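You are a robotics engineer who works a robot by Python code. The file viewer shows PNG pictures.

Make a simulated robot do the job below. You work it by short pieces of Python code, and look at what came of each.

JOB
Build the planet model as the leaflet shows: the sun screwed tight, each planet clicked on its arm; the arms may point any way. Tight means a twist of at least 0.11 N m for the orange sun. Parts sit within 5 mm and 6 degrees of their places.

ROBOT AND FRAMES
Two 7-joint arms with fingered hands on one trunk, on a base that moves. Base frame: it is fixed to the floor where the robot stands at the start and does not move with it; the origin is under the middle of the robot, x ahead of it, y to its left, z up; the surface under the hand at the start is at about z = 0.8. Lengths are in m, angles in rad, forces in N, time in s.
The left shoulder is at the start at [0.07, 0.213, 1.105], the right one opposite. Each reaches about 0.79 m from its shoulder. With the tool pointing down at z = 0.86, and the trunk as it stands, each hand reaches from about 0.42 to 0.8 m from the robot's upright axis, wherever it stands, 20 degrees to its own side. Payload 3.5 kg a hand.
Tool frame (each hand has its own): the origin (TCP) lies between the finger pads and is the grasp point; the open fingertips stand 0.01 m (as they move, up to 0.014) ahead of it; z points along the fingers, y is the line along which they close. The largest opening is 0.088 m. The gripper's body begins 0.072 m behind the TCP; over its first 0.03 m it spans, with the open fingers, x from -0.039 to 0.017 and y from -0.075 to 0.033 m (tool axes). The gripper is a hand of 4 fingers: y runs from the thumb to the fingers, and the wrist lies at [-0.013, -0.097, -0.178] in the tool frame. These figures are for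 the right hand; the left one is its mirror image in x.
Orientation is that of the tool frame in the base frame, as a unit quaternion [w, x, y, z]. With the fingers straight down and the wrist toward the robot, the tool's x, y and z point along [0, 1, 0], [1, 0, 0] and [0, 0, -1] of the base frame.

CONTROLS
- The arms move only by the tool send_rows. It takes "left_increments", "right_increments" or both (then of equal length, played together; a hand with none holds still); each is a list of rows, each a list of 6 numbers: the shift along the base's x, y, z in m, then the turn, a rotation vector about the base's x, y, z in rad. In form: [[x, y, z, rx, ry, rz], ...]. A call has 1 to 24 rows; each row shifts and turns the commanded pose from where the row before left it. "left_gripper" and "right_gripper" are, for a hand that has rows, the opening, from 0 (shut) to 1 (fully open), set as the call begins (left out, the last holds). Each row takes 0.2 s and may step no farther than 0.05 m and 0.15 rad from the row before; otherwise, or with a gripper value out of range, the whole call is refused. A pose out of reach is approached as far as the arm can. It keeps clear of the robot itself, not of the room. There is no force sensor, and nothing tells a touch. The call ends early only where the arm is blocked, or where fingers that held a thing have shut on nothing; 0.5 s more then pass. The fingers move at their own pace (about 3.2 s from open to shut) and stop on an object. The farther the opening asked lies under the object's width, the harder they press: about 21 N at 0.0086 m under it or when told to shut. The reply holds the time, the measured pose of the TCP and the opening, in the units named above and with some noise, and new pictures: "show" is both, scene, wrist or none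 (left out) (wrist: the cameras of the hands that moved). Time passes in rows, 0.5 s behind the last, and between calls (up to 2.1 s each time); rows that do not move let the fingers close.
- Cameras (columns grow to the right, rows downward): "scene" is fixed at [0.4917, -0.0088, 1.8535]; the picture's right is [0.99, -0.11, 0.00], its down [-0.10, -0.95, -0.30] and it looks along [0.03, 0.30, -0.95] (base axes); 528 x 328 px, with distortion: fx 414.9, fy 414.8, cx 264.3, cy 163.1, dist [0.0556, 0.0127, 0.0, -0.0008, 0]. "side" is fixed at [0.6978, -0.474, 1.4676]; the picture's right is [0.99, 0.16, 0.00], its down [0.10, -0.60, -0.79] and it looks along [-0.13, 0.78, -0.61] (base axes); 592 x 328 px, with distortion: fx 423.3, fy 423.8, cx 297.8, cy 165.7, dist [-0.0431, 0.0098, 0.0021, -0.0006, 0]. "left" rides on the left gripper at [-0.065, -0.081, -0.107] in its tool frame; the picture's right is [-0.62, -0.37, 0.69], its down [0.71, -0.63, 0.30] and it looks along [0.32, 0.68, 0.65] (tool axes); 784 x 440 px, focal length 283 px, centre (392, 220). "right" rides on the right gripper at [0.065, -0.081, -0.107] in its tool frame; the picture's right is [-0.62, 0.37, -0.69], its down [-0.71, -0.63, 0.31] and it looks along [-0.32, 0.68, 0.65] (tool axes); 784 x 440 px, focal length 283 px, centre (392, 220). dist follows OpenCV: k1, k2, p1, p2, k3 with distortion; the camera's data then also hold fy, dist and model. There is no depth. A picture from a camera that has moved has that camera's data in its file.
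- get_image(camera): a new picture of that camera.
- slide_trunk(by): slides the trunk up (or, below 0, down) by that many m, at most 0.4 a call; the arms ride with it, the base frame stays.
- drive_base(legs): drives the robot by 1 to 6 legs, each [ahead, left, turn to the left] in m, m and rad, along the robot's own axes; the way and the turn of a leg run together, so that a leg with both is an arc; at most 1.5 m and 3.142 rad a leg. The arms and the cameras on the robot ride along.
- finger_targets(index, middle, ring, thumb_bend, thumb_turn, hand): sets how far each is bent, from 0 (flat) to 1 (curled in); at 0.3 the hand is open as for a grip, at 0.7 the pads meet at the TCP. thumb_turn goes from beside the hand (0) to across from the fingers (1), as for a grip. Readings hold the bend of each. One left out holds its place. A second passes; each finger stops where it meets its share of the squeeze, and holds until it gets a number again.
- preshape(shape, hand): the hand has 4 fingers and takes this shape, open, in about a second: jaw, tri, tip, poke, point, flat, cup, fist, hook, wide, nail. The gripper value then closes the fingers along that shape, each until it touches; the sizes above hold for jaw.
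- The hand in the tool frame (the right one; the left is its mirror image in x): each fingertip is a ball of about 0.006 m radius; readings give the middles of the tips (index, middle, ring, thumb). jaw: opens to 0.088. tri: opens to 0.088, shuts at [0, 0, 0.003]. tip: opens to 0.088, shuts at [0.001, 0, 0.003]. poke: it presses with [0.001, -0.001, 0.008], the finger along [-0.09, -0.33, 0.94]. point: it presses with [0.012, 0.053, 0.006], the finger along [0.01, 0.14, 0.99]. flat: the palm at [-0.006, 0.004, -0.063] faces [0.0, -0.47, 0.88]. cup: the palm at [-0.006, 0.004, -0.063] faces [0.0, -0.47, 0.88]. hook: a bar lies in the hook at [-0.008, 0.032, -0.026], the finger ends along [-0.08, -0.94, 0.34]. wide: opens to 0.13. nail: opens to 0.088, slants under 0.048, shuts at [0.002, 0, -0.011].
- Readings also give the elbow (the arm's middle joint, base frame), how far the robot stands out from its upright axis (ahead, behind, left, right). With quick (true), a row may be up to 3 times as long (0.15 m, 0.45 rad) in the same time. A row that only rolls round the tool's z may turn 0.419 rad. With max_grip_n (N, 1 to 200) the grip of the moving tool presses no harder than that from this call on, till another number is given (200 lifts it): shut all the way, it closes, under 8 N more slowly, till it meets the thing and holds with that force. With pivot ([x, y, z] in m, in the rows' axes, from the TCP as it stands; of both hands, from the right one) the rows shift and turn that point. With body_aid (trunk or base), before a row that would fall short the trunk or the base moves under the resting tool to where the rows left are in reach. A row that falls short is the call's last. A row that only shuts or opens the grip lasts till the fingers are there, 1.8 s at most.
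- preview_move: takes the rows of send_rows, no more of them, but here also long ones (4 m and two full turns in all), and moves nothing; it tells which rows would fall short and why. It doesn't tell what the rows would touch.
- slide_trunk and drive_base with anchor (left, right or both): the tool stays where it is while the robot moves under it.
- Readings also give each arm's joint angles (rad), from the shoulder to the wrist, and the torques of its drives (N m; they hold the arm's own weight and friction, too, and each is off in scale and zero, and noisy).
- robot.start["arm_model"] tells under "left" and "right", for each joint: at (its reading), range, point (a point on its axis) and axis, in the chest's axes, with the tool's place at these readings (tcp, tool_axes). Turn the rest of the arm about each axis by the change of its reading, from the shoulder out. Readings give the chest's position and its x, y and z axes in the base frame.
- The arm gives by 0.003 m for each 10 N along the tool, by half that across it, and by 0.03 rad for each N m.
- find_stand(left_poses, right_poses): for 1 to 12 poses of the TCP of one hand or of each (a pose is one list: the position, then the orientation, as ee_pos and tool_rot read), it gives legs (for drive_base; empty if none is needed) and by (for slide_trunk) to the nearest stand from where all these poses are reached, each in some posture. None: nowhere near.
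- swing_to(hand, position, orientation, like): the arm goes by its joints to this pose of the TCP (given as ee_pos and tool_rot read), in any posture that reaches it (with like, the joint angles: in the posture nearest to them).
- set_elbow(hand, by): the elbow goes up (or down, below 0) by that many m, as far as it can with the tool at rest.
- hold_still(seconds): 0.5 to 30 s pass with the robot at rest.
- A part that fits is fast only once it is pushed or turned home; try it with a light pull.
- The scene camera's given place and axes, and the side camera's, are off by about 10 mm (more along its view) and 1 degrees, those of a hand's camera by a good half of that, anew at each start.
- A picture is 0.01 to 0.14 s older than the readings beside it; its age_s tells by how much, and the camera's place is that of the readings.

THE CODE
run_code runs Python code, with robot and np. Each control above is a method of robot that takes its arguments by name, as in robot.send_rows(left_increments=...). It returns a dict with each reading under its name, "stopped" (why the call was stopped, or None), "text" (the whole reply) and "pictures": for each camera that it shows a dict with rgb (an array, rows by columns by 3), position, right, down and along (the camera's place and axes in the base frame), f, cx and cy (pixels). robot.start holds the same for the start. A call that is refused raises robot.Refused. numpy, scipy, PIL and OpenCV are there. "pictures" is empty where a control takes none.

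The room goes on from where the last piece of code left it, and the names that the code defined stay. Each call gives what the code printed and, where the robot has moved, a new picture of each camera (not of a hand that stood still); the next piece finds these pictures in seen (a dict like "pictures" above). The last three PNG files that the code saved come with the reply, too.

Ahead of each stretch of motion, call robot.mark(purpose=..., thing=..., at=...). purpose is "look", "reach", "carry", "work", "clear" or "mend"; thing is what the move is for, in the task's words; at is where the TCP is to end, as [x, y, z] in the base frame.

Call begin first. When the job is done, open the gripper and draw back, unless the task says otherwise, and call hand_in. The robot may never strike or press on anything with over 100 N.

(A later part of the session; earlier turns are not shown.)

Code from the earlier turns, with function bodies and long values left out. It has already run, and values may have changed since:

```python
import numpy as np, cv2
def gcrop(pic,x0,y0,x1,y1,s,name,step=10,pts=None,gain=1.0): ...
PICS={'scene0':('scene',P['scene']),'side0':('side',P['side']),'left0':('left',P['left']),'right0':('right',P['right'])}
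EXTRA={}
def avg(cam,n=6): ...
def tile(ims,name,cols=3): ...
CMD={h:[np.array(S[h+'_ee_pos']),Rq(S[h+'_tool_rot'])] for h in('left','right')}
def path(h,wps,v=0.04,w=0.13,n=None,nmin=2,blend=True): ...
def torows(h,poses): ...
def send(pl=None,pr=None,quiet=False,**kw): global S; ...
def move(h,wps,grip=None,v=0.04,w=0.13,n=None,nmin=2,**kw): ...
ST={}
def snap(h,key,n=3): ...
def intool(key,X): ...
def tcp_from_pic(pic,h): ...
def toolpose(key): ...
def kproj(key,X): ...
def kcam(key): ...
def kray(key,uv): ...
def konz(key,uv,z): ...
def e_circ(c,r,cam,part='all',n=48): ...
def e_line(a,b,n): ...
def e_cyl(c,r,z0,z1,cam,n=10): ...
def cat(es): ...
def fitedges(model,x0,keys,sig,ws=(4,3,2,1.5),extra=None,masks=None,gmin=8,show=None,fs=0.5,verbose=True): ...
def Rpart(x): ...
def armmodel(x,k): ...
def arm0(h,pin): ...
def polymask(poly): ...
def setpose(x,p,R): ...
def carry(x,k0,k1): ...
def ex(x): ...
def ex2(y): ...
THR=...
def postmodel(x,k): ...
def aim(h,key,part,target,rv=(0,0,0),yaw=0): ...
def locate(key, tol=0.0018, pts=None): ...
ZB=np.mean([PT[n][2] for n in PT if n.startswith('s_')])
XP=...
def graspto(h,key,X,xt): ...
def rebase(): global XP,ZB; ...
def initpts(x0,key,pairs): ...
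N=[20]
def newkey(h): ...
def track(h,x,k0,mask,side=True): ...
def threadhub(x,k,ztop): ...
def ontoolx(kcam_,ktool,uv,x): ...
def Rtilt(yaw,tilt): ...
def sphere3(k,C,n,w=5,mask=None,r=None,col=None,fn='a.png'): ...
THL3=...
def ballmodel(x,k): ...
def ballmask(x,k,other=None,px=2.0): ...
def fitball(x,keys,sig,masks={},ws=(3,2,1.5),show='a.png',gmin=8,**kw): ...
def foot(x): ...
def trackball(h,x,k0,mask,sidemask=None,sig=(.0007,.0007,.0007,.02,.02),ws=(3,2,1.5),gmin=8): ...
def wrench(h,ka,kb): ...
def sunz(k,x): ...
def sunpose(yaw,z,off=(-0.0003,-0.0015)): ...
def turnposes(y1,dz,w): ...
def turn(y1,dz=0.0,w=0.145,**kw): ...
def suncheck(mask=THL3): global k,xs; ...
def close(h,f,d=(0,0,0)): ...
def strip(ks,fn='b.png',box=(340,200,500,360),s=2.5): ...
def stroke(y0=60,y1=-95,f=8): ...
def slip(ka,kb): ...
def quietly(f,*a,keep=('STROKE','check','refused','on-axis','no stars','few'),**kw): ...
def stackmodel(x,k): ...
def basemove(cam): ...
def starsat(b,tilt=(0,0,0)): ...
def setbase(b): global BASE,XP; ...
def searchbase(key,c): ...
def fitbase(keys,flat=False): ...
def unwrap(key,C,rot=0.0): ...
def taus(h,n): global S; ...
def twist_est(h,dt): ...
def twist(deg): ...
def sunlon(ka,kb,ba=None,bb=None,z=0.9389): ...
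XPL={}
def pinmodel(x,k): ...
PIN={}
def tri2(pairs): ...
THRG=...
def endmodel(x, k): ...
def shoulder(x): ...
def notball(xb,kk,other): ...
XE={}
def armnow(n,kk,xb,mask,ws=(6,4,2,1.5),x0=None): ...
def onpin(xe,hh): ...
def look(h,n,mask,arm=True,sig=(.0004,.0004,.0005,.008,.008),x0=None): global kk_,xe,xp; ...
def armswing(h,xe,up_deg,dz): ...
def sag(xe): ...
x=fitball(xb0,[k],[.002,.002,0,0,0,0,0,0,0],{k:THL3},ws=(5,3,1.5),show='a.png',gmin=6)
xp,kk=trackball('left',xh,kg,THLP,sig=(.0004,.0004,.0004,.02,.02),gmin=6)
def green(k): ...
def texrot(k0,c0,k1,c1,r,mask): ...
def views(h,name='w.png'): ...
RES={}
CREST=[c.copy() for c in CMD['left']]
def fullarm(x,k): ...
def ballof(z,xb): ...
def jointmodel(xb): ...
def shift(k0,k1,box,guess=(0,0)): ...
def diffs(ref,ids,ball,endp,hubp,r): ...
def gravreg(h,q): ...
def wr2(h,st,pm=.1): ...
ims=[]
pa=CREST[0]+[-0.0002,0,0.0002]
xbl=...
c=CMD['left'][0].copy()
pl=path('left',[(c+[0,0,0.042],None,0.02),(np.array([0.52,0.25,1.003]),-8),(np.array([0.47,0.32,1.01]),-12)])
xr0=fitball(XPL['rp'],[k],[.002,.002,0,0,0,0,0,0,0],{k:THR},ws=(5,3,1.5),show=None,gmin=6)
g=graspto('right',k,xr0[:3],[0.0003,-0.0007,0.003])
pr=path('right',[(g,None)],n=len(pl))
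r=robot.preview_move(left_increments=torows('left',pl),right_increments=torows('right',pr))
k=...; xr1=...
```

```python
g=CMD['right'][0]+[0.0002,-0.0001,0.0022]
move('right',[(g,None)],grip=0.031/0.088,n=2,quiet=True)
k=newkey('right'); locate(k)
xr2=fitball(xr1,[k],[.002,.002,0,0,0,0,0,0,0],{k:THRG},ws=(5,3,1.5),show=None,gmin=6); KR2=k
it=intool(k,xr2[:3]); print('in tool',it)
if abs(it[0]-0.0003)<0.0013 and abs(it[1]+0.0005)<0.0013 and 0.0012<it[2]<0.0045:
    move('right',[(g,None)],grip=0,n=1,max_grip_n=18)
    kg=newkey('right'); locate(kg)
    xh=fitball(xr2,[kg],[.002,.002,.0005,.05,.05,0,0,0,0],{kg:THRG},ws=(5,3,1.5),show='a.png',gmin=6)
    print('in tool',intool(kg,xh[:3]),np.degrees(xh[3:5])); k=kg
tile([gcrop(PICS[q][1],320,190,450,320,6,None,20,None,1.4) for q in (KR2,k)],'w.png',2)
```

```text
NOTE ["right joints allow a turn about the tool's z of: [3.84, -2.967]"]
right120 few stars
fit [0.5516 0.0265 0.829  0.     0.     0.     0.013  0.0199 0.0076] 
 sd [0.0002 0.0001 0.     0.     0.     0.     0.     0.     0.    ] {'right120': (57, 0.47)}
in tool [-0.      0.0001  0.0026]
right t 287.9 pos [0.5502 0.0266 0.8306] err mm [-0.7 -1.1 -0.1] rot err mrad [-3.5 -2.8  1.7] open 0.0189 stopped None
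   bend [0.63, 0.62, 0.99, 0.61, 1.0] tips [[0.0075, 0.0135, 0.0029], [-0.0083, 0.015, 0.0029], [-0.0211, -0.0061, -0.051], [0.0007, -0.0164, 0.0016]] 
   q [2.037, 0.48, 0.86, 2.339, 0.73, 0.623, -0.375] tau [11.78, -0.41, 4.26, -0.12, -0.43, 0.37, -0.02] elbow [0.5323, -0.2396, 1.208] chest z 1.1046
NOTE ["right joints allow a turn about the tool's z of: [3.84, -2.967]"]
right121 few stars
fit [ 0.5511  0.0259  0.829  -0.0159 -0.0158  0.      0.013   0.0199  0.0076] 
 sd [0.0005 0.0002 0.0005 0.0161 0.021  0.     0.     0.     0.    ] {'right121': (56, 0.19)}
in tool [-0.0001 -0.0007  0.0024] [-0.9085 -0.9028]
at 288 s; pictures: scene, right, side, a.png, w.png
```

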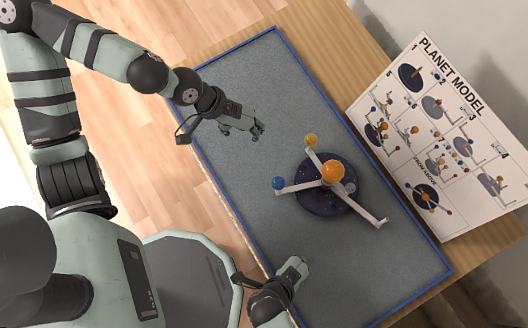

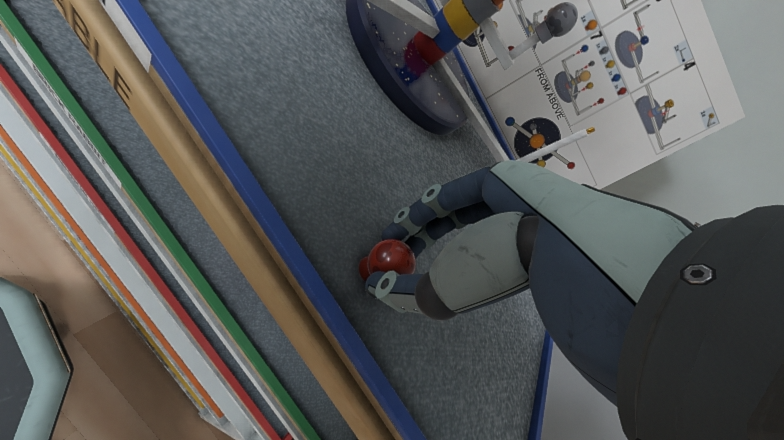

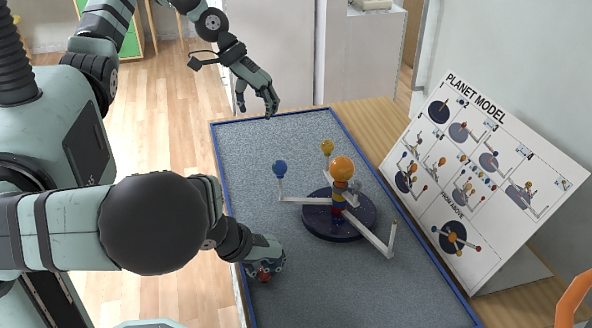

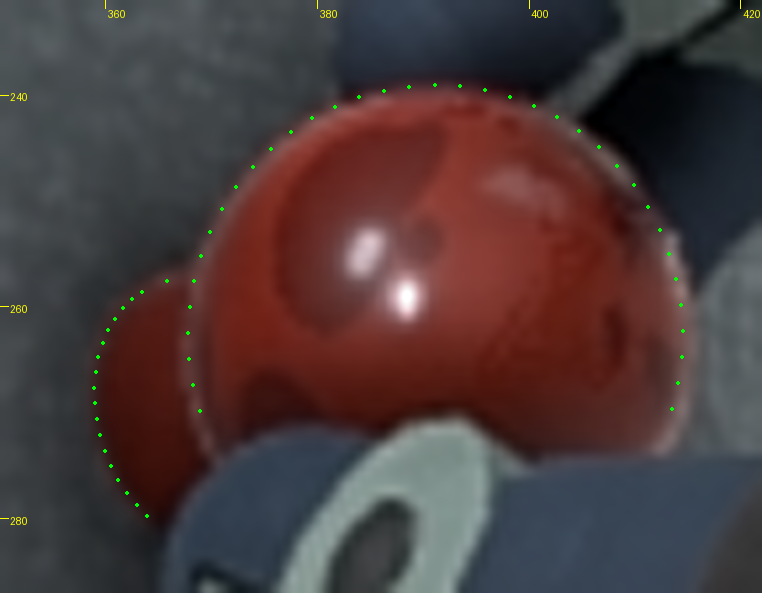

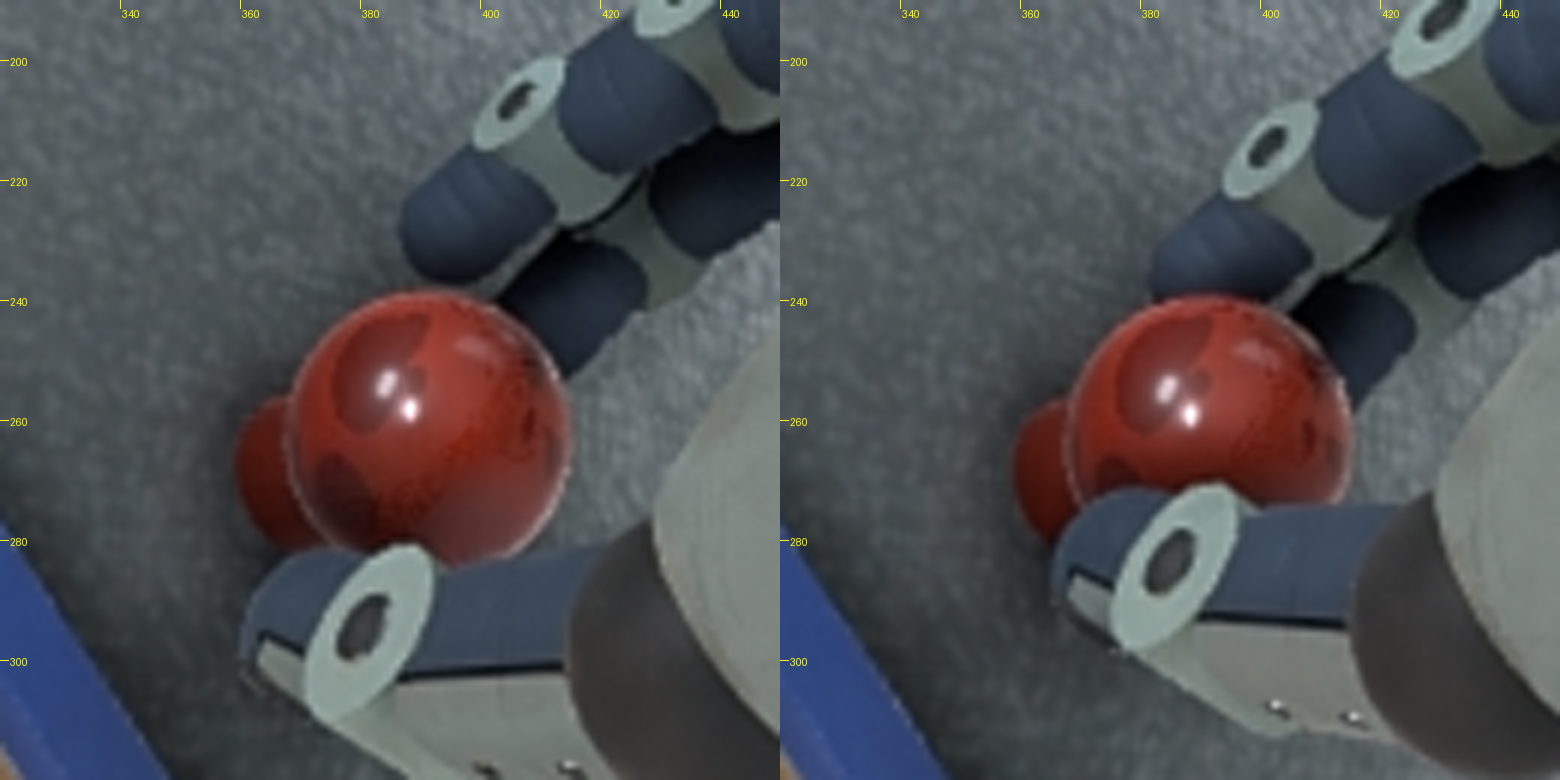

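```python
kL=newkey('left'); locate(kL); PICS['sideR']=('side',avg('side',6))
keys=['right118',kL,'left117','sideR']
best=None
for dd in np.arange(-4,1.1,1.0):
    d=np.radians(-46.8+dd); p0=PIN['rp'].copy(); p0[:2]=XP[:2]+0.1625*np.array([np.cos(d),np.sin(d)])
    p=fitedges(pinmodel,p0,keys,[.002,.002,.001,0,0,0],ws=(2,1.5,1.5),gmin=6,verbose=False); print(dd,p[:3],np.degrees(np.arctan2(p[1]-XP[1],p[0]-XP[0])).round(1),np.hypot(*(p[:2]-XP[:2])).round(4))
d=np.radians(-48.5); p0[:2]=XP[:2]+0.1625*np.array([np.cos(d),np.sin(d)])
pn=fitedges(pinmodel,p0,keys,[.002,.002,.001,0,0,0],ws=(2,1.5,1.5),gmin=6,show='p.png')
pa,Ra=aim('right',kg,foot(xh),[pn[0],pn[1],pn[2]+0.0075+0.014],-0.4*np.r_[xh[3:5],0],yaw=-5)
c=CMD['right'][0].copy()
wps=[(c+[0,0,0.025],None,0.02),(c+[0.05,0.005,0.10],None),(np.array([0.70,0.065,pa[2]+0.008]),Ra),(pa+[-0.02,-0.012,0.004],Ra),(pa,Ra,0.02)]
pp=path('right',wps); r=robot.preview_move(right_increments=torows('right',pp+[(pa-[0,0,0.035],Ra)])); print(pa,r['text'])
```

```text
left122 stars 16 shift [ 0.0006 -0.0002]
  extra [ 0.0007  0.     -0.0009  0.0004  0.0009 -0.0003] rms px 0.2002984308179075
-4.0 [0.7761 0.1091 0.9168] -50.6 0.159
-3.0 [0.7764 0.1094 0.9168] -50.5 0.159
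-2.0 [0.7856 0.1121 0.9155] -47.4 0.163
-1.0 [0.7856 0.1121 0.9155] -47.4 0.163
0.0 [0.7856 0.1122 0.9155] -47.4 0.163
1.0 [0.7857 0.1122 0.9155] -47.3 0.163
fit [0.7856 0.1121 0.9155 0.0075 0.0041 0.0023] 
 sd [0.0003 0.0001 0.0002 0.     0.     0.    ] {'right118': (40, 0.33), 'left122': (40, 0.26), 'left117': (39, 0.66), 'sideR': (40, 0.24)}
[0.7853 0.114  0.9585] every row is in reach
right fingertips at the last pose, as now bent (base frame): [[0.792, 0.127, 0.921], [0.801, 0.115, 0.921], [0.792, 0.092, 0.975], [0.771, 0.105, 0.922]]
at 288 s; pictures: scene, side, p.png
```

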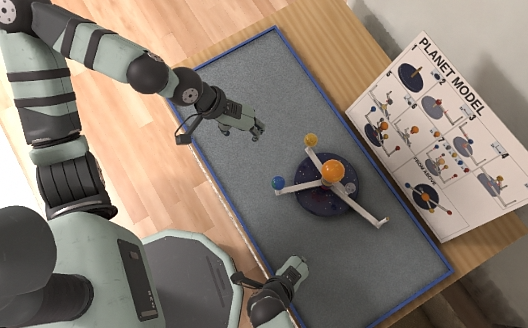

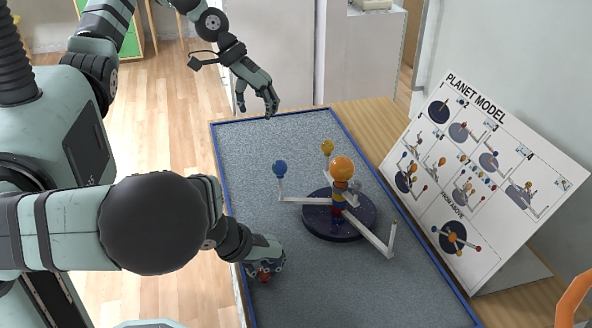

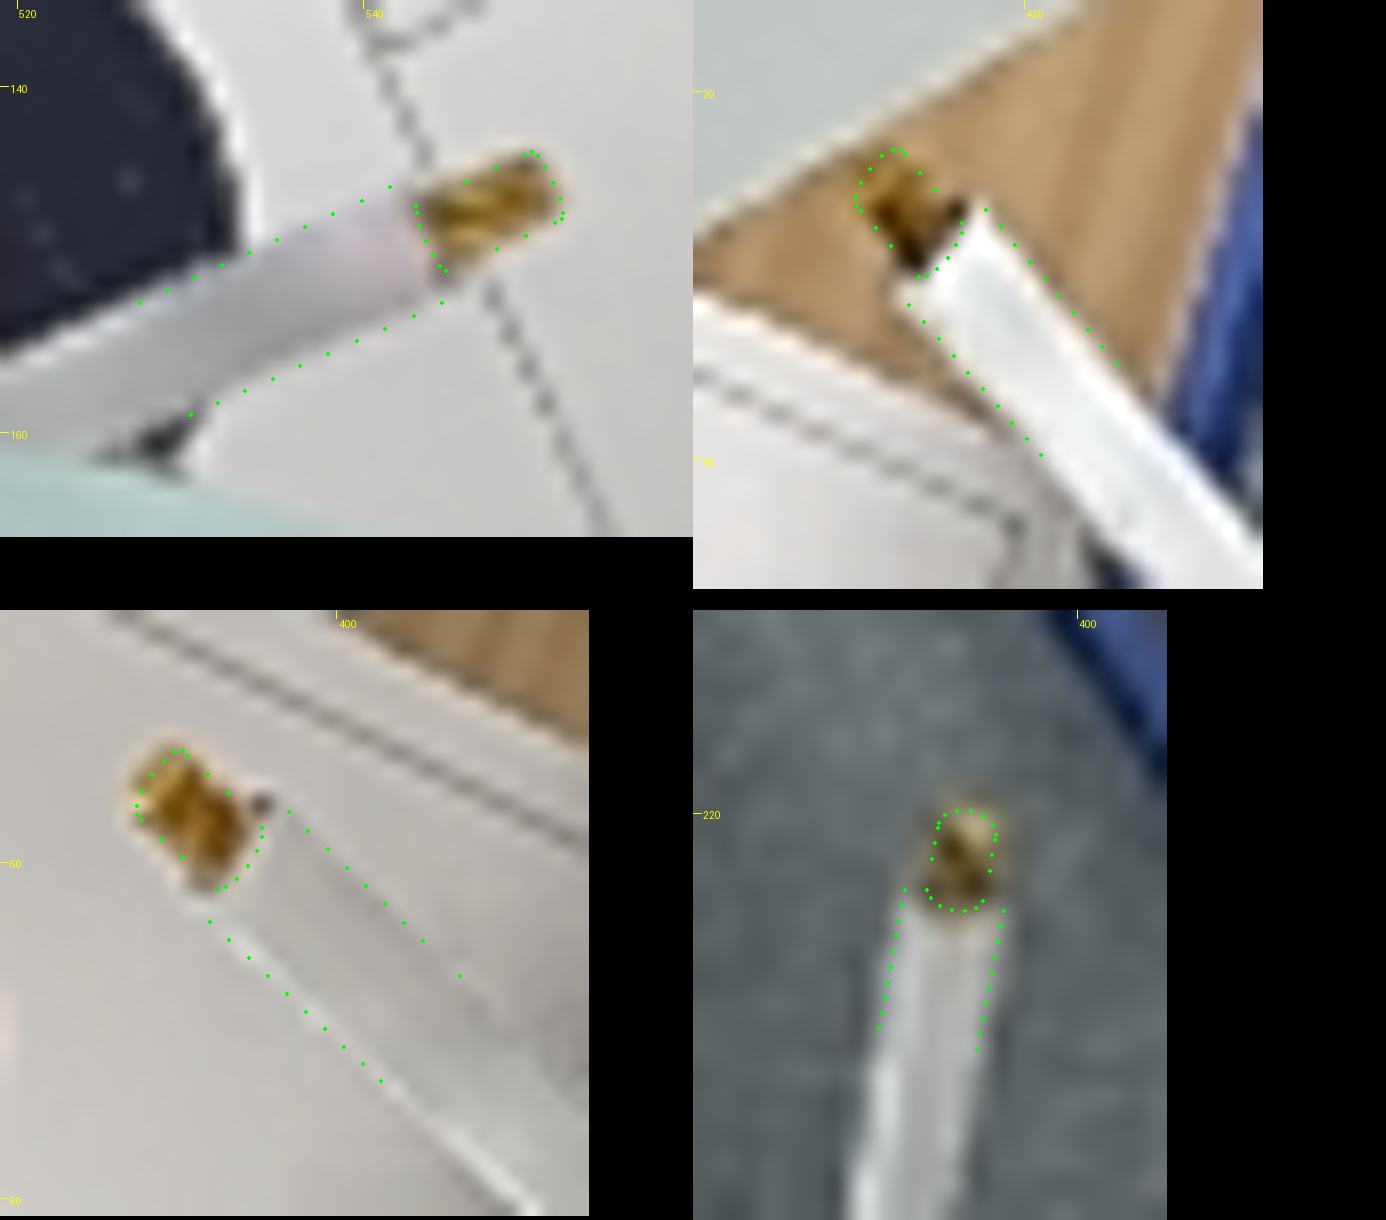

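```python
PIN['rp']=pn
robot.mark(purpose='carry',thing='red planet',at=[float(pa[0]),float(pa[1]),float(pa[2]-0.018)])
move('right',wps)
xp,kk=trackball('right',xh,kg,THRG,sig=(.0004,.0004,.0004,.02,.02),gmin=6)
ks='side%d'%N[0]
kL2=newkey('left'); locate(kL2)
tile([gcrop(PICS[kk][1],220,190,440,370,3.3,None,20,kproj(kk,pinmodel(PIN['rp'],kk)[0]),1.3),gcrop(PICS[ks][1],360,185,430,270,7,None,20,np.r_[kproj(ks,pinmodel(PIN['rp'],ks)[0]),kproj(ks,ballmodel(xp,ks)[0])[::3]],1.3),gcrop(PICS[kL2][1],385,0,435,50,11,None,20,np.r_[kproj(kL2,pinmodel(PIN['rp'],kL2)[0]),kproj(kL2,ballmodel(xp,kL2)[0])[::2]],1.2)],'w.png',3)
```

```text
right t 290.5 pos [0.784  0.1116 0.9587] err mm [-1.3 -2.4  0.2] rot err mrad [0.5 4.  1.3] open 0.0172 stopped None
   bend [0.63, 0.62, 1.0, 0.61, 1.0] tips [[0.0084, 0.014, 0.0028], [-0.0083, 0.015, 0.0029], [-0.0212, -0.0043, -0.0546], [0.0005, -0.0155, 0.002]] 
   q [2.059, 0.188, 0.918, 1.192, 0.696, -0.216, -0.731] tau [16.61, 1.23, 4.25, -3.16, -0.84, 0.35, 0.04] elbow [0.527, -0.1518, 1.2278] chest z 1.1053
NOTE ["right joints allow a turn about the tool's z of: [0.873, -1.047]"]
right123 stars 11 shift [-0.0005 -0.0023]
  extra [ 0.0005  0.0014  0.0013  0.0012 -0.0006  0.0021] rms px 0.2742306431328177
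>> right123 centre [0.7848 0.1125 0.9573] tilt deg [0.7 0.1] foot [0.7847 0.1127 0.9375] in tool [-0.0001 -0.0005  0.0022] tcp [0.7852 0.1128 0.9595] tcp-cmd [-0.0001 -0.0012  0.001 ]
left124 stars 18 shift [ 0.0007 -0.0002]
  extra [ 0.0011 -0.0001 -0.0014  0.0002  0.0009  0.0001] rms px 0.26460140494183904
at 291 s; pictures: scene, right, side, a.png
```

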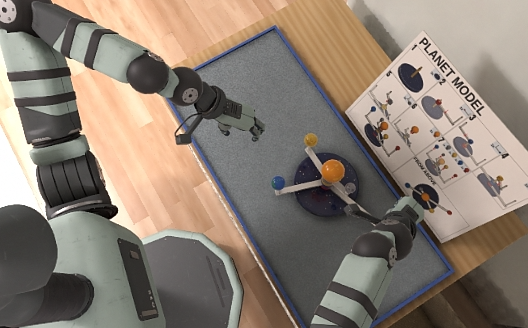

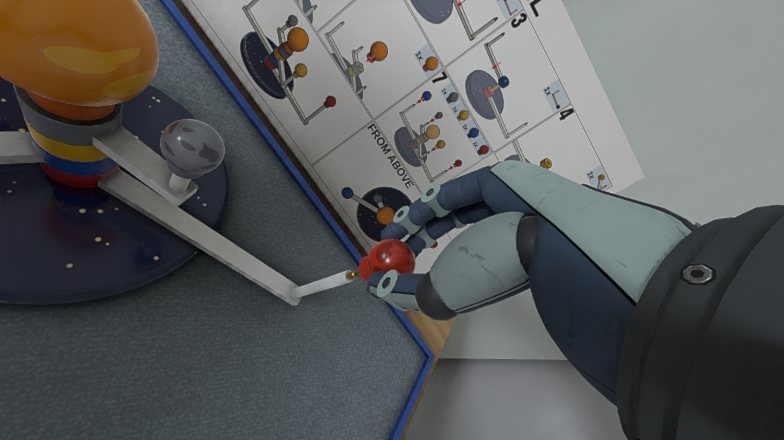

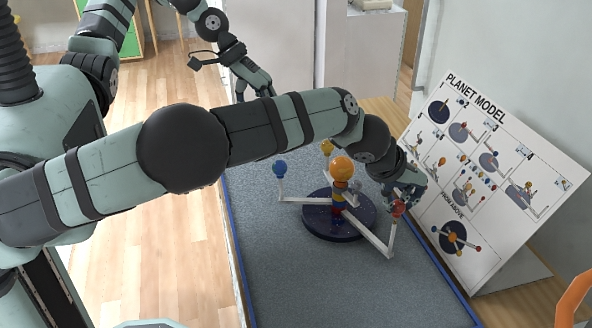

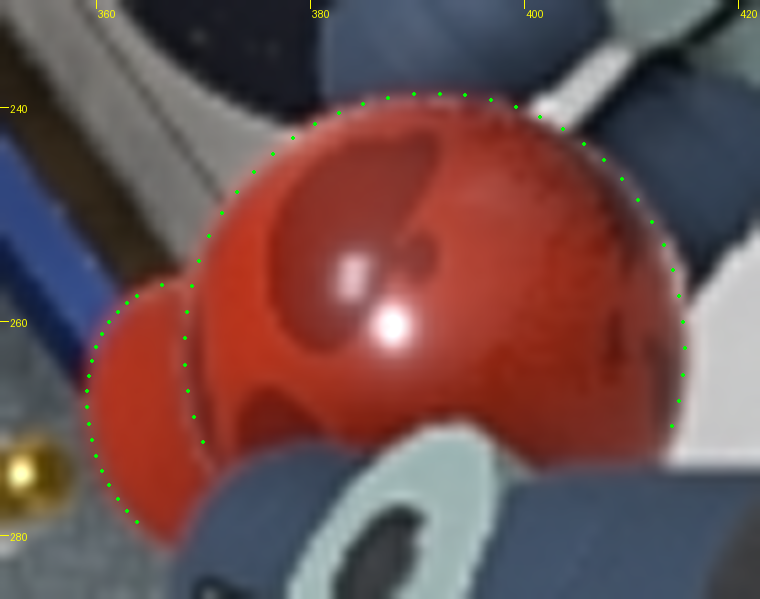

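```python
pn=fitedges(pinmodel,PIN['rp'],[kk,'right118',kL2,'sideR'],[.002,.002,.001,0,0,0],ws=(3,2,1.5),gmin=8,masks={kk:notball(xp,kk,THRG)},show='p.png')
PIN['rp']=pn
d=np.arctan2(pn[1]-XP[1],pn[0]-XP[0])
XE['rp']=fitedges(endmodel,np.r_[XP[:2],ZB+0.009,0,0,d,0.1633,0.0794,XE['gp'][8:]],[kk,kL2],[.0003,.0003,.0003,.02,.02,.01,.0005,.001,0,0,0,0,0],ws=(4,3,2,1.5),gmin=10,masks={kk:notball(xp,kk,THRG)},extra=lambda x:(shoulder(x)-pn[:3])/0.0002,show='e.png')
xe=XE['rp'].copy(); print(sag(xe),np.degrees(xe[3:6]),shoulder(xe))
print('foot in pin frame',1000*Rpart(xe).T@(foot(xp)-shoulder(xe)))
x1=armnow('rp',kk,xp,THRG)
tile([gcrop(PICS[ks][1],370,190,425,250,11,None,20,np.r_[kproj(ks,pinmodel(PIN['rp'],ks)[0])[::2],kproj(ks,ballmodel(xp,ks)[0])[::3]],1.3),gcrop(PICS[kL2][1],385,0,435,50,12,None,20,np.r_[kproj(kL2,pinmodel(PIN['rp'],kL2)[0])[::2],kproj(kL2,ballmodel(xp,kL2)[0])[::2]],1.2)],'w3.png',2)
```

```text
fit [0.7855 0.1124 0.9152 0.0075 0.0041 0.0023] 
 sd [0.0002 0.0001 0.0003 0.     0.     0.    ] {'right123': (40, 0.16), 'right118': (40, 0.26), 'left124': (40, 0.29), 'sideR': (40, 0.26)}
fit [ 0.6751  0.2321  0.8359  0.0025  0.0003 -0.8248  0.1628  0.0796  0.007   0.0067  0.0009 -0.0081  0.0041] 
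 sd [0.0003 0.0003 0.0003 0.0025 0.0025 0.0021 0.0003 0.0003 0.     0.     0.     0.     0.    ] {'right123': (70, 0.16), 'left124': (70, 0.2)}
0.11512853588855083 [  0.142    0.016  -47.2554] [0.7856 0.1123 0.9152]
foot in pin frame [-0.877  -0.3481 22.2847]
   arm tilt [0.2 0.1] dir -47.2 shoulder [0.7858 0.1123 0.9148] foot in pin frame mm [-1.1 -0.5 22.7]
at 291 s; pictures: e.png, a.png, w3.png
```

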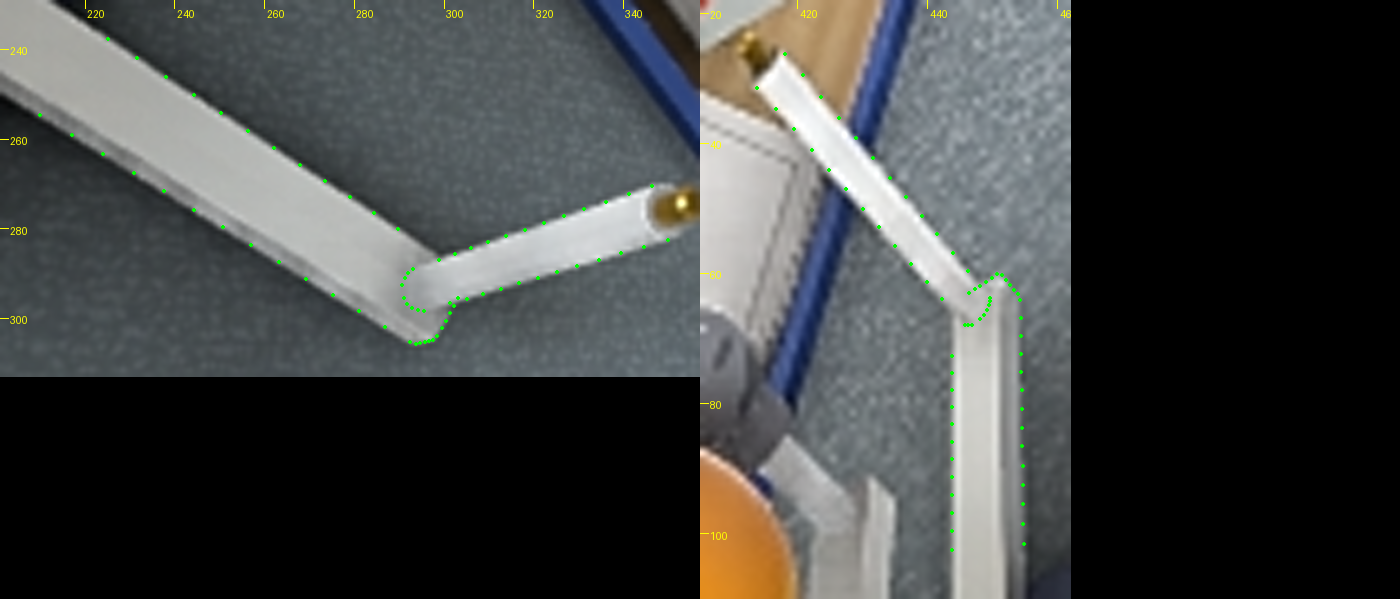

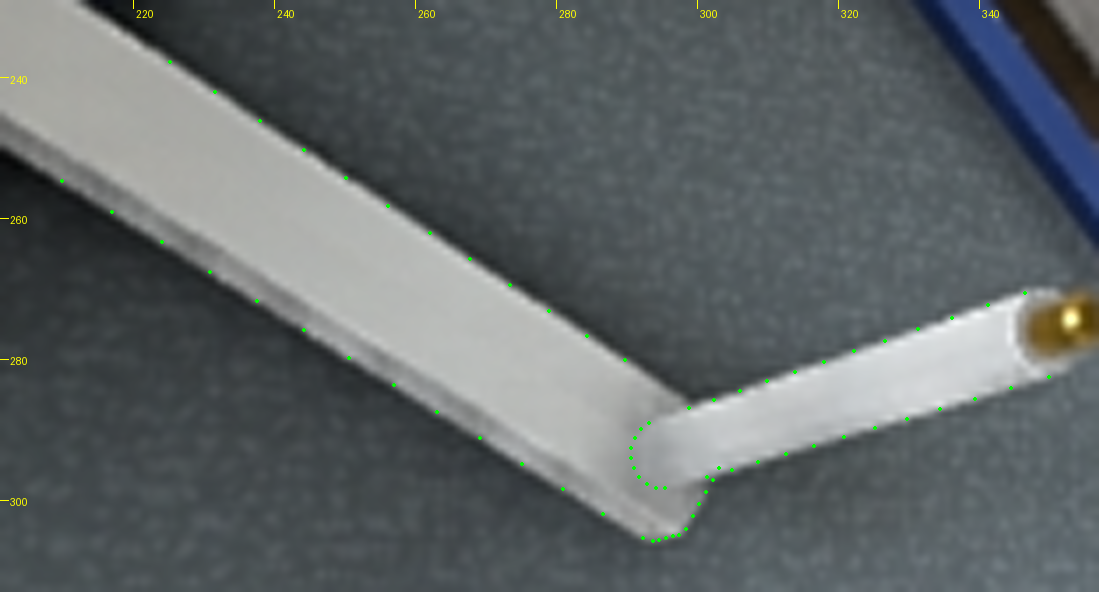

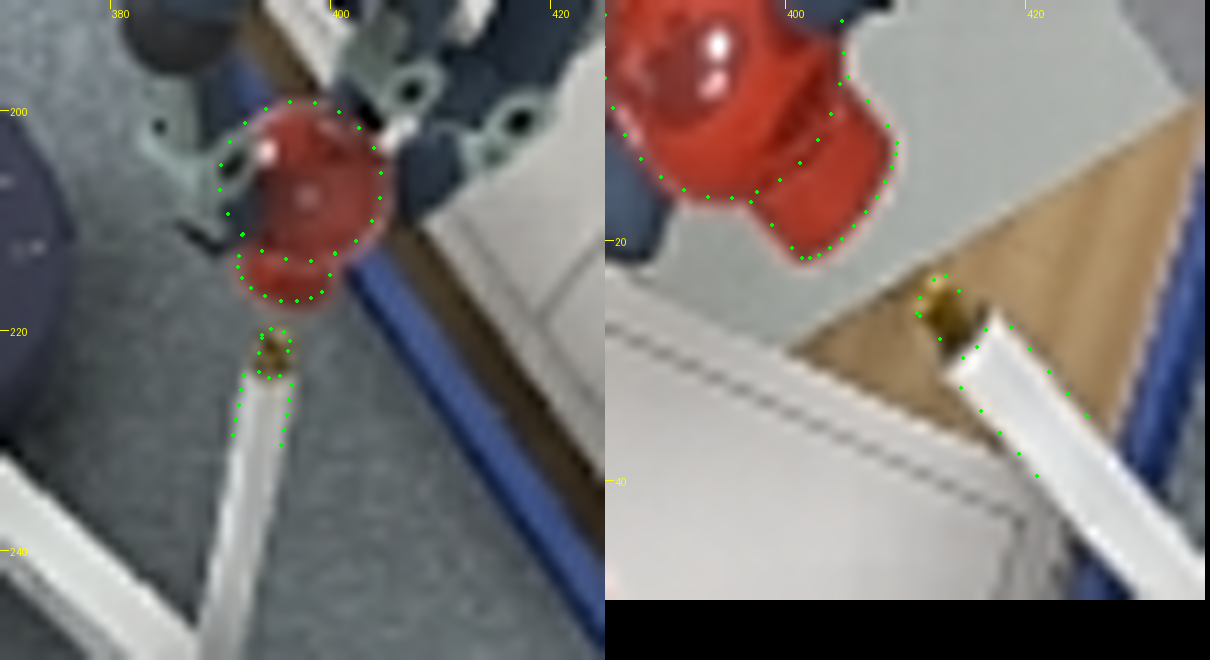

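```python
kk_=kk
pa,Ra=aim('right',kk_,foot(xp),onpin(xe,0.0105),0.5*np.r_[xe[3:5]-xp[3:5],0]); print(pa-CMD['right'][0])
move('right',[(pa,Ra)],n=2,quiet=True)
rel,_=look('right','rp',THRG,False,(.0002,)*3+(.005,.005)); kfree=kk_
def lview():
    key='lv%d'%N[0]; snap('left',key,5); PICS[key][1].update({q:PICS[kL2][1][q] for q in('position','right','down','along')}); EXTRA[key]=EXTRA[kL2]; return key
def rviews(name='w.png'):
    key=lview(); ks='side%d'%N[0]
    tile([gcrop(PICS[kk_][1],280,215,420,325,5,None,20,None,1.3),gcrop(PICS[key][1],385,0,465,75,8,None,20,None,1.2),gcrop(PICS[ks][1],290,140,430,270,4.6,None,20,None,1.2)],name,2)
    w,sdw,dt=wr2('right',ST[kk_]); print('   model F',w[:3].round(1),'dt',dt.round(2)); return key
LV0=rviews(); SV0='side%d'%N[0]
xl=fitball(xp,[LV0,kk_],[.001,.001,.001,.02,.02,0,0,0,0],{kk_:THRG,LV0:lambda uv:uv[:,1]>2},show=None); print(1000*Rpart(xe).T@(foot(xl)-shoulder(xe)),np.degrees(xl[3:5]))
```

```text
[ 0.0008 -0.0003 -0.0118]
NOTE ["right joints allow a turn about the tool's z of: [0.873, -1.047]"]
right125 stars 9 shift [ 0.0002 -0.0008]
  extra [ 0.0002  0.0005  0.0003  0.0003 -0.0003  0.005 ] rms px 0.2597747682221005
>> right125 centre [0.7865 0.1134 0.9464] tilt deg [-0.   0.1] foot [0.7865 0.1134 0.9266] in tool [-0.0004 -0.0006  0.0021] tcp [0.7868 0.1141 0.9485] tcp-cmd [0.0007 0.0004 0.0018]
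   foot in pin frame mm [-0.2  1.4 11.4]
   model F [ 0.2 -1.2  0.6] dt [0.41 0.41 0.32 0.25 0.08 0.12 0.75]
fit [ 0.7869  0.1132  0.9461  0.0011  0.0039 -0.0806  0.013   0.0199  0.0076] 
 sd [0.0003 0.0001 0.0003 0.0116 0.0143 0.     0.     0.     0.    ] {'lv125': (75, 0.24), 'right125': (56, 0.29)}
[ 0.1488  1.5014 11.0113] [0.0655 0.2234]
at 291 s; pictures: scene, right, side, a.png, w.png
```

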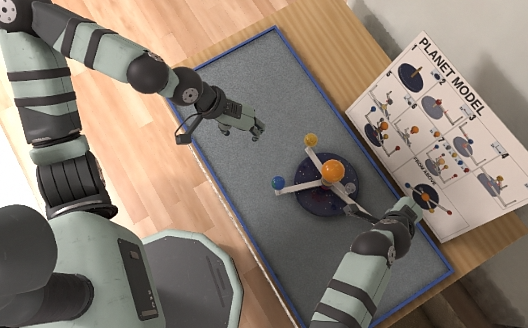

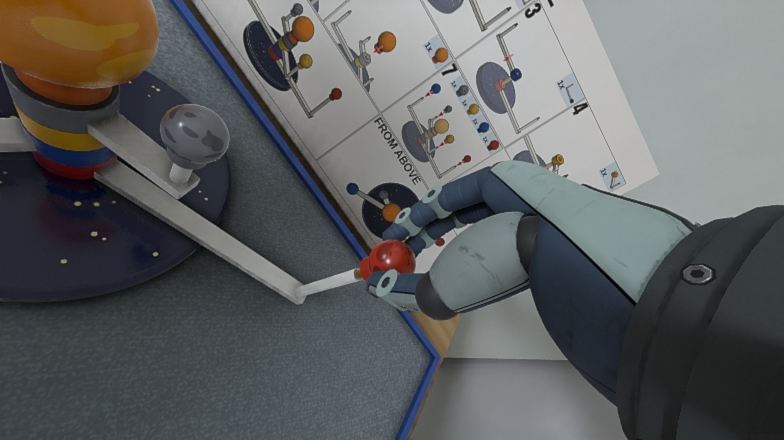

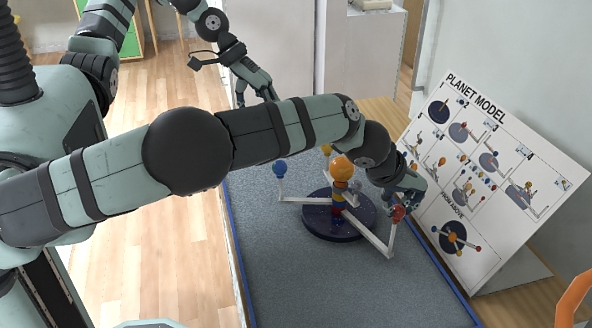

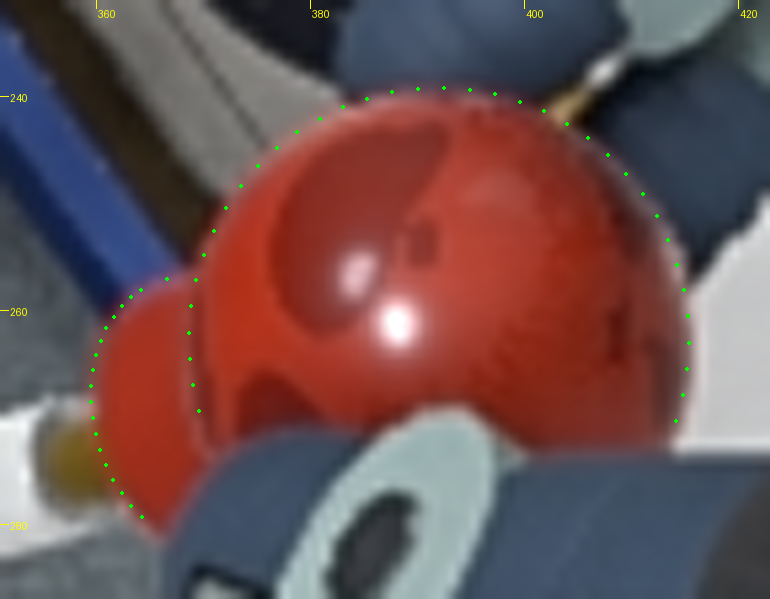

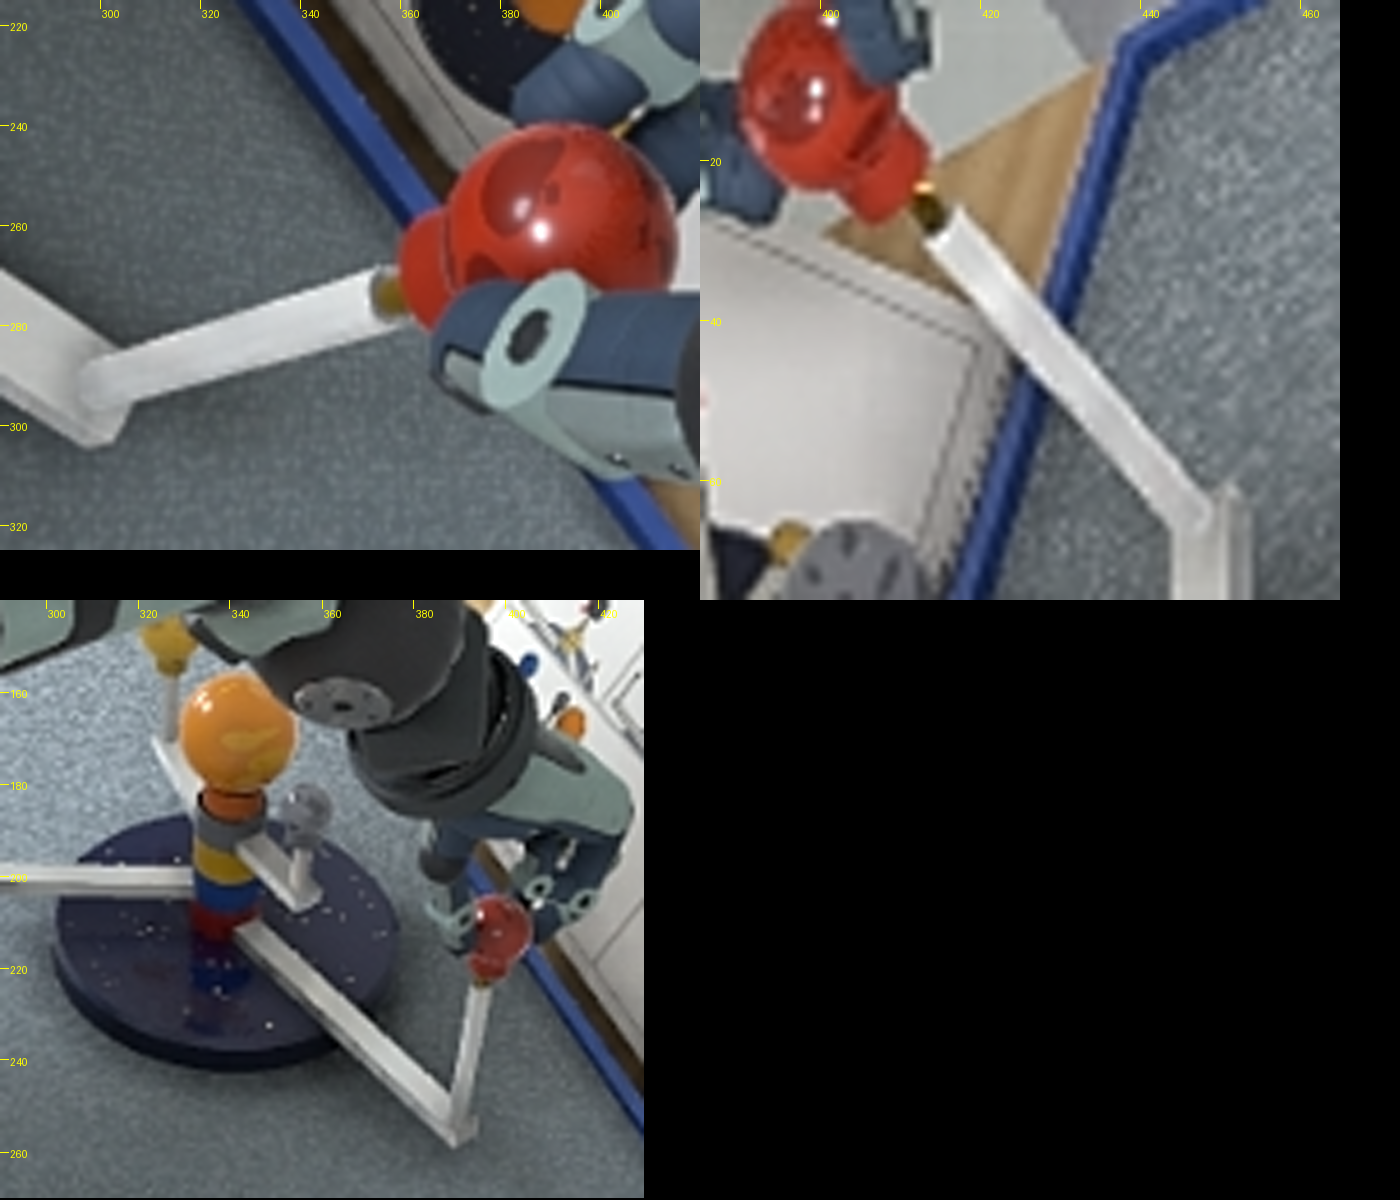

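```python
pa,Ra=aim('right',kk_,0.5*(foot(xp)+foot(xl)),onpin(xe,0.004)); c=CMD['right'][0].copy(); print(pa-c)
move('right',[(np.r_[pa[:2],c[2]-0.002],None,0.002),(pa,None,0.004)],n=4,quiet=True)
rel,w=look('right','rp',THRG); LV=rviews()
def lgap(key):
    xl=fitball(xp,[key,kk_],[.001,.001,.001,.02,.02,0,0,0,0],{kk_:THRG,key:lambda uv:uv[:,1]>2},show=None,verbose=False)
    xa=fitedges(endmodel,xe,[kk_,key],[.0003,.0003,.0006,.04,.04,.03]+[0]*7,ws=(3,2,1.5),gmin=10,masks={kk_:notball(xp,kk_,THRG)},verbose=False)
    print('   two-camera gap',(1000*Rpart(xa).T@(foot(xl)-shoulder(xa))).round(1),'foot',foot(xl),'sag %.2f'%sag(xa),'| left px: bar end',shift(LV0,key,(436,50,458,76)).round(2),'sun',shift(LV0,key,(370,84,424,140)).round(2),'base edge',shift(LV0,key,(420,195,480,225)).round(2))
lgap(LV)
```

```text
[-0.001  -0.001  -0.0072]
NOTE ["right joints allow a turn about the tool's z of: [0.873, -1.047]"]
right126 stars 9 shift [ 0.     -0.0008]
  extra [ 0.      0.0004  0.0007  0.0007 -0.0005  0.0016] rms px 0.31927524865998247
>> right126 centre [0.7853 0.1125 0.9394] tilt deg [0.1 0.1] foot [0.7852 0.1125 0.9195] in tool [-0.0004 -0.0006  0.0021] tcp [0.7855 0.1132 0.9415] tcp-cmd [0.0004 0.0004 0.0019]
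   wrench on hand [-0.9 -0.3  0.9] [-0.02 -0.02 -0.09] dtau [-0.41  0.18 -0.19  0.01 -0.08  0.03 -0.06]
   arm tilt [0.2 0.1] dir -47.2 shoulder [0.7859 0.1124 0.9149] foot in pin frame mm [-0.5 -0.5  4.7]
   model F [-0.4 -0.1  0.2] dt [-0.01  0.63  0.06  0.22 -0.    0.17 -0.06]
   two-camera gap [-0.3 -0.1  4. ] foot [0.7858 0.1126 0.919 ] sag 0.22 | left px: bar end [-0.18  0.31] sun [0.02 0.15] base edge [0.29 0.05]
at 292 s; pictures: scene, right, side, a.png, w.png
```

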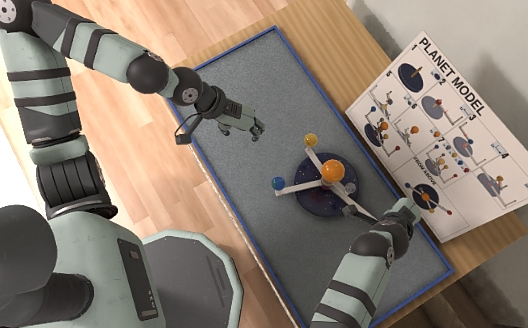

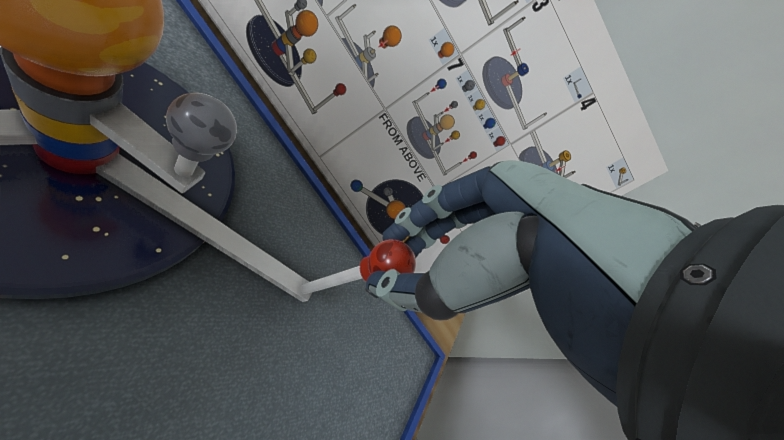

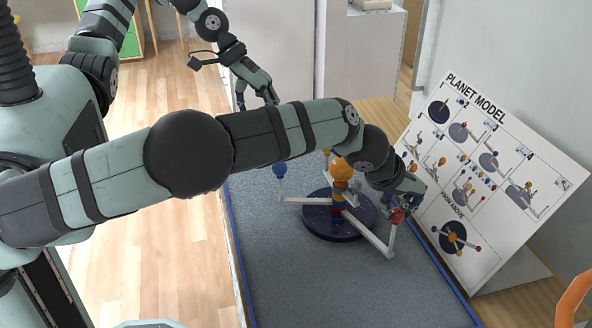

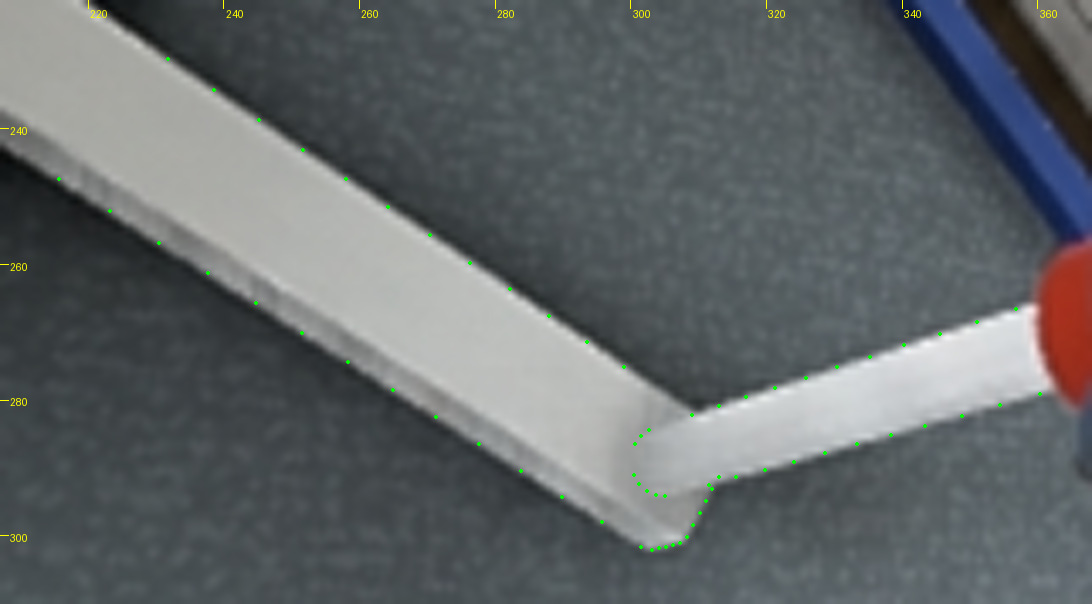

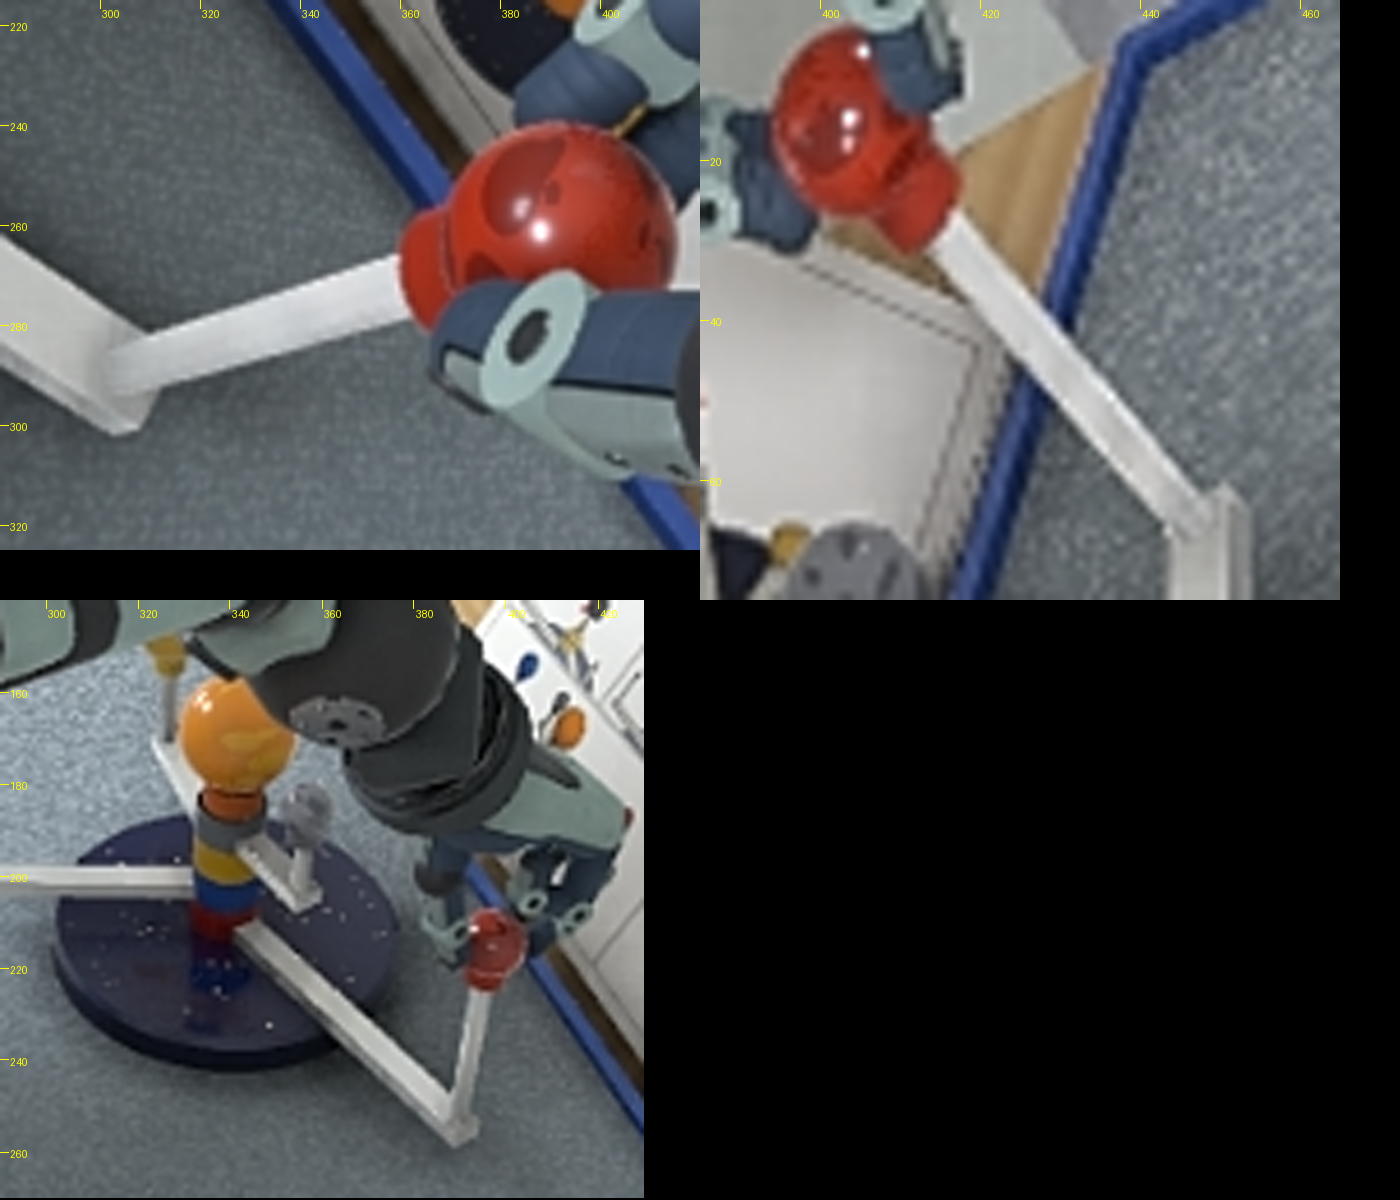

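```python
kfree=kk_; LV0=LV
CREST=[CMD['right'][0]-[0,0,0.0043],CMD['right'][1].copy()]
pa=CREST[0]-[0,0,0.0052]
robot.mark(purpose='work',thing='red planet',at=[float(v) for v in pa])
move('right',[(pa,None)],n=4,quiet=True,max_grip_n=20)
rel,w=look('right','rp',THRG); LV=rviews(); lgap(LV)
print('side px: base edge',shift(SV0,'side%d'%N[0],(298,205,316,235)).round(2),'blue',shift(SV0,'side%d'%N[0],(270,165,290,182)).round(2))
```

```text
NOTE ["right joints allow a turn about the tool's z of: [0.873, -1.047]"]
right127 stars 9 shift [ 0.0003 -0.0005]
  extra [-0.0001  0.0002  0.0007  0.0001 -0.      0.003 ] rms px 0.349321240934215
>> right127 centre [0.7866 0.1126 0.9358] tilt deg [ 0.1 -0.3] foot [0.7867 0.1126 0.9159] in tool [-0.0005 -0.0003  0.0017] tcp [0.7866 0.1132 0.9374] tcp-cmd [0.0015 0.0004 0.0074]
   wrench on hand [ 0.2 -1.1  7.4] [ 0.04 -0.06  0.04] dtau [-4.38 -1.97 -1.53  1.33  0.55 -0.65  0.01]
   arm tilt [0.3 0.1] dir -47.1 shoulder [0.786  0.1123 0.9146] foot in pin frame mm [0.2 0.7 1.3]
   model F [ 0.5 -0.8  7.5] dt [-4.45 -1.21 -1.78  1.54  0.52 -0.83  0.08]
   two-camera gap [-0.4  0.4  1.6] foot [0.7877 0.1128 0.9149] sag 0.88 | left px: bar end [-0.05  0.95] sun [-0.13  0.39] base edge [-1.37  0.41]
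side px: base edge [0.03 0.06] blue [ 0.81 -0.37]
at 293 s; pictures: scene, right, side, a.png, w.png
```

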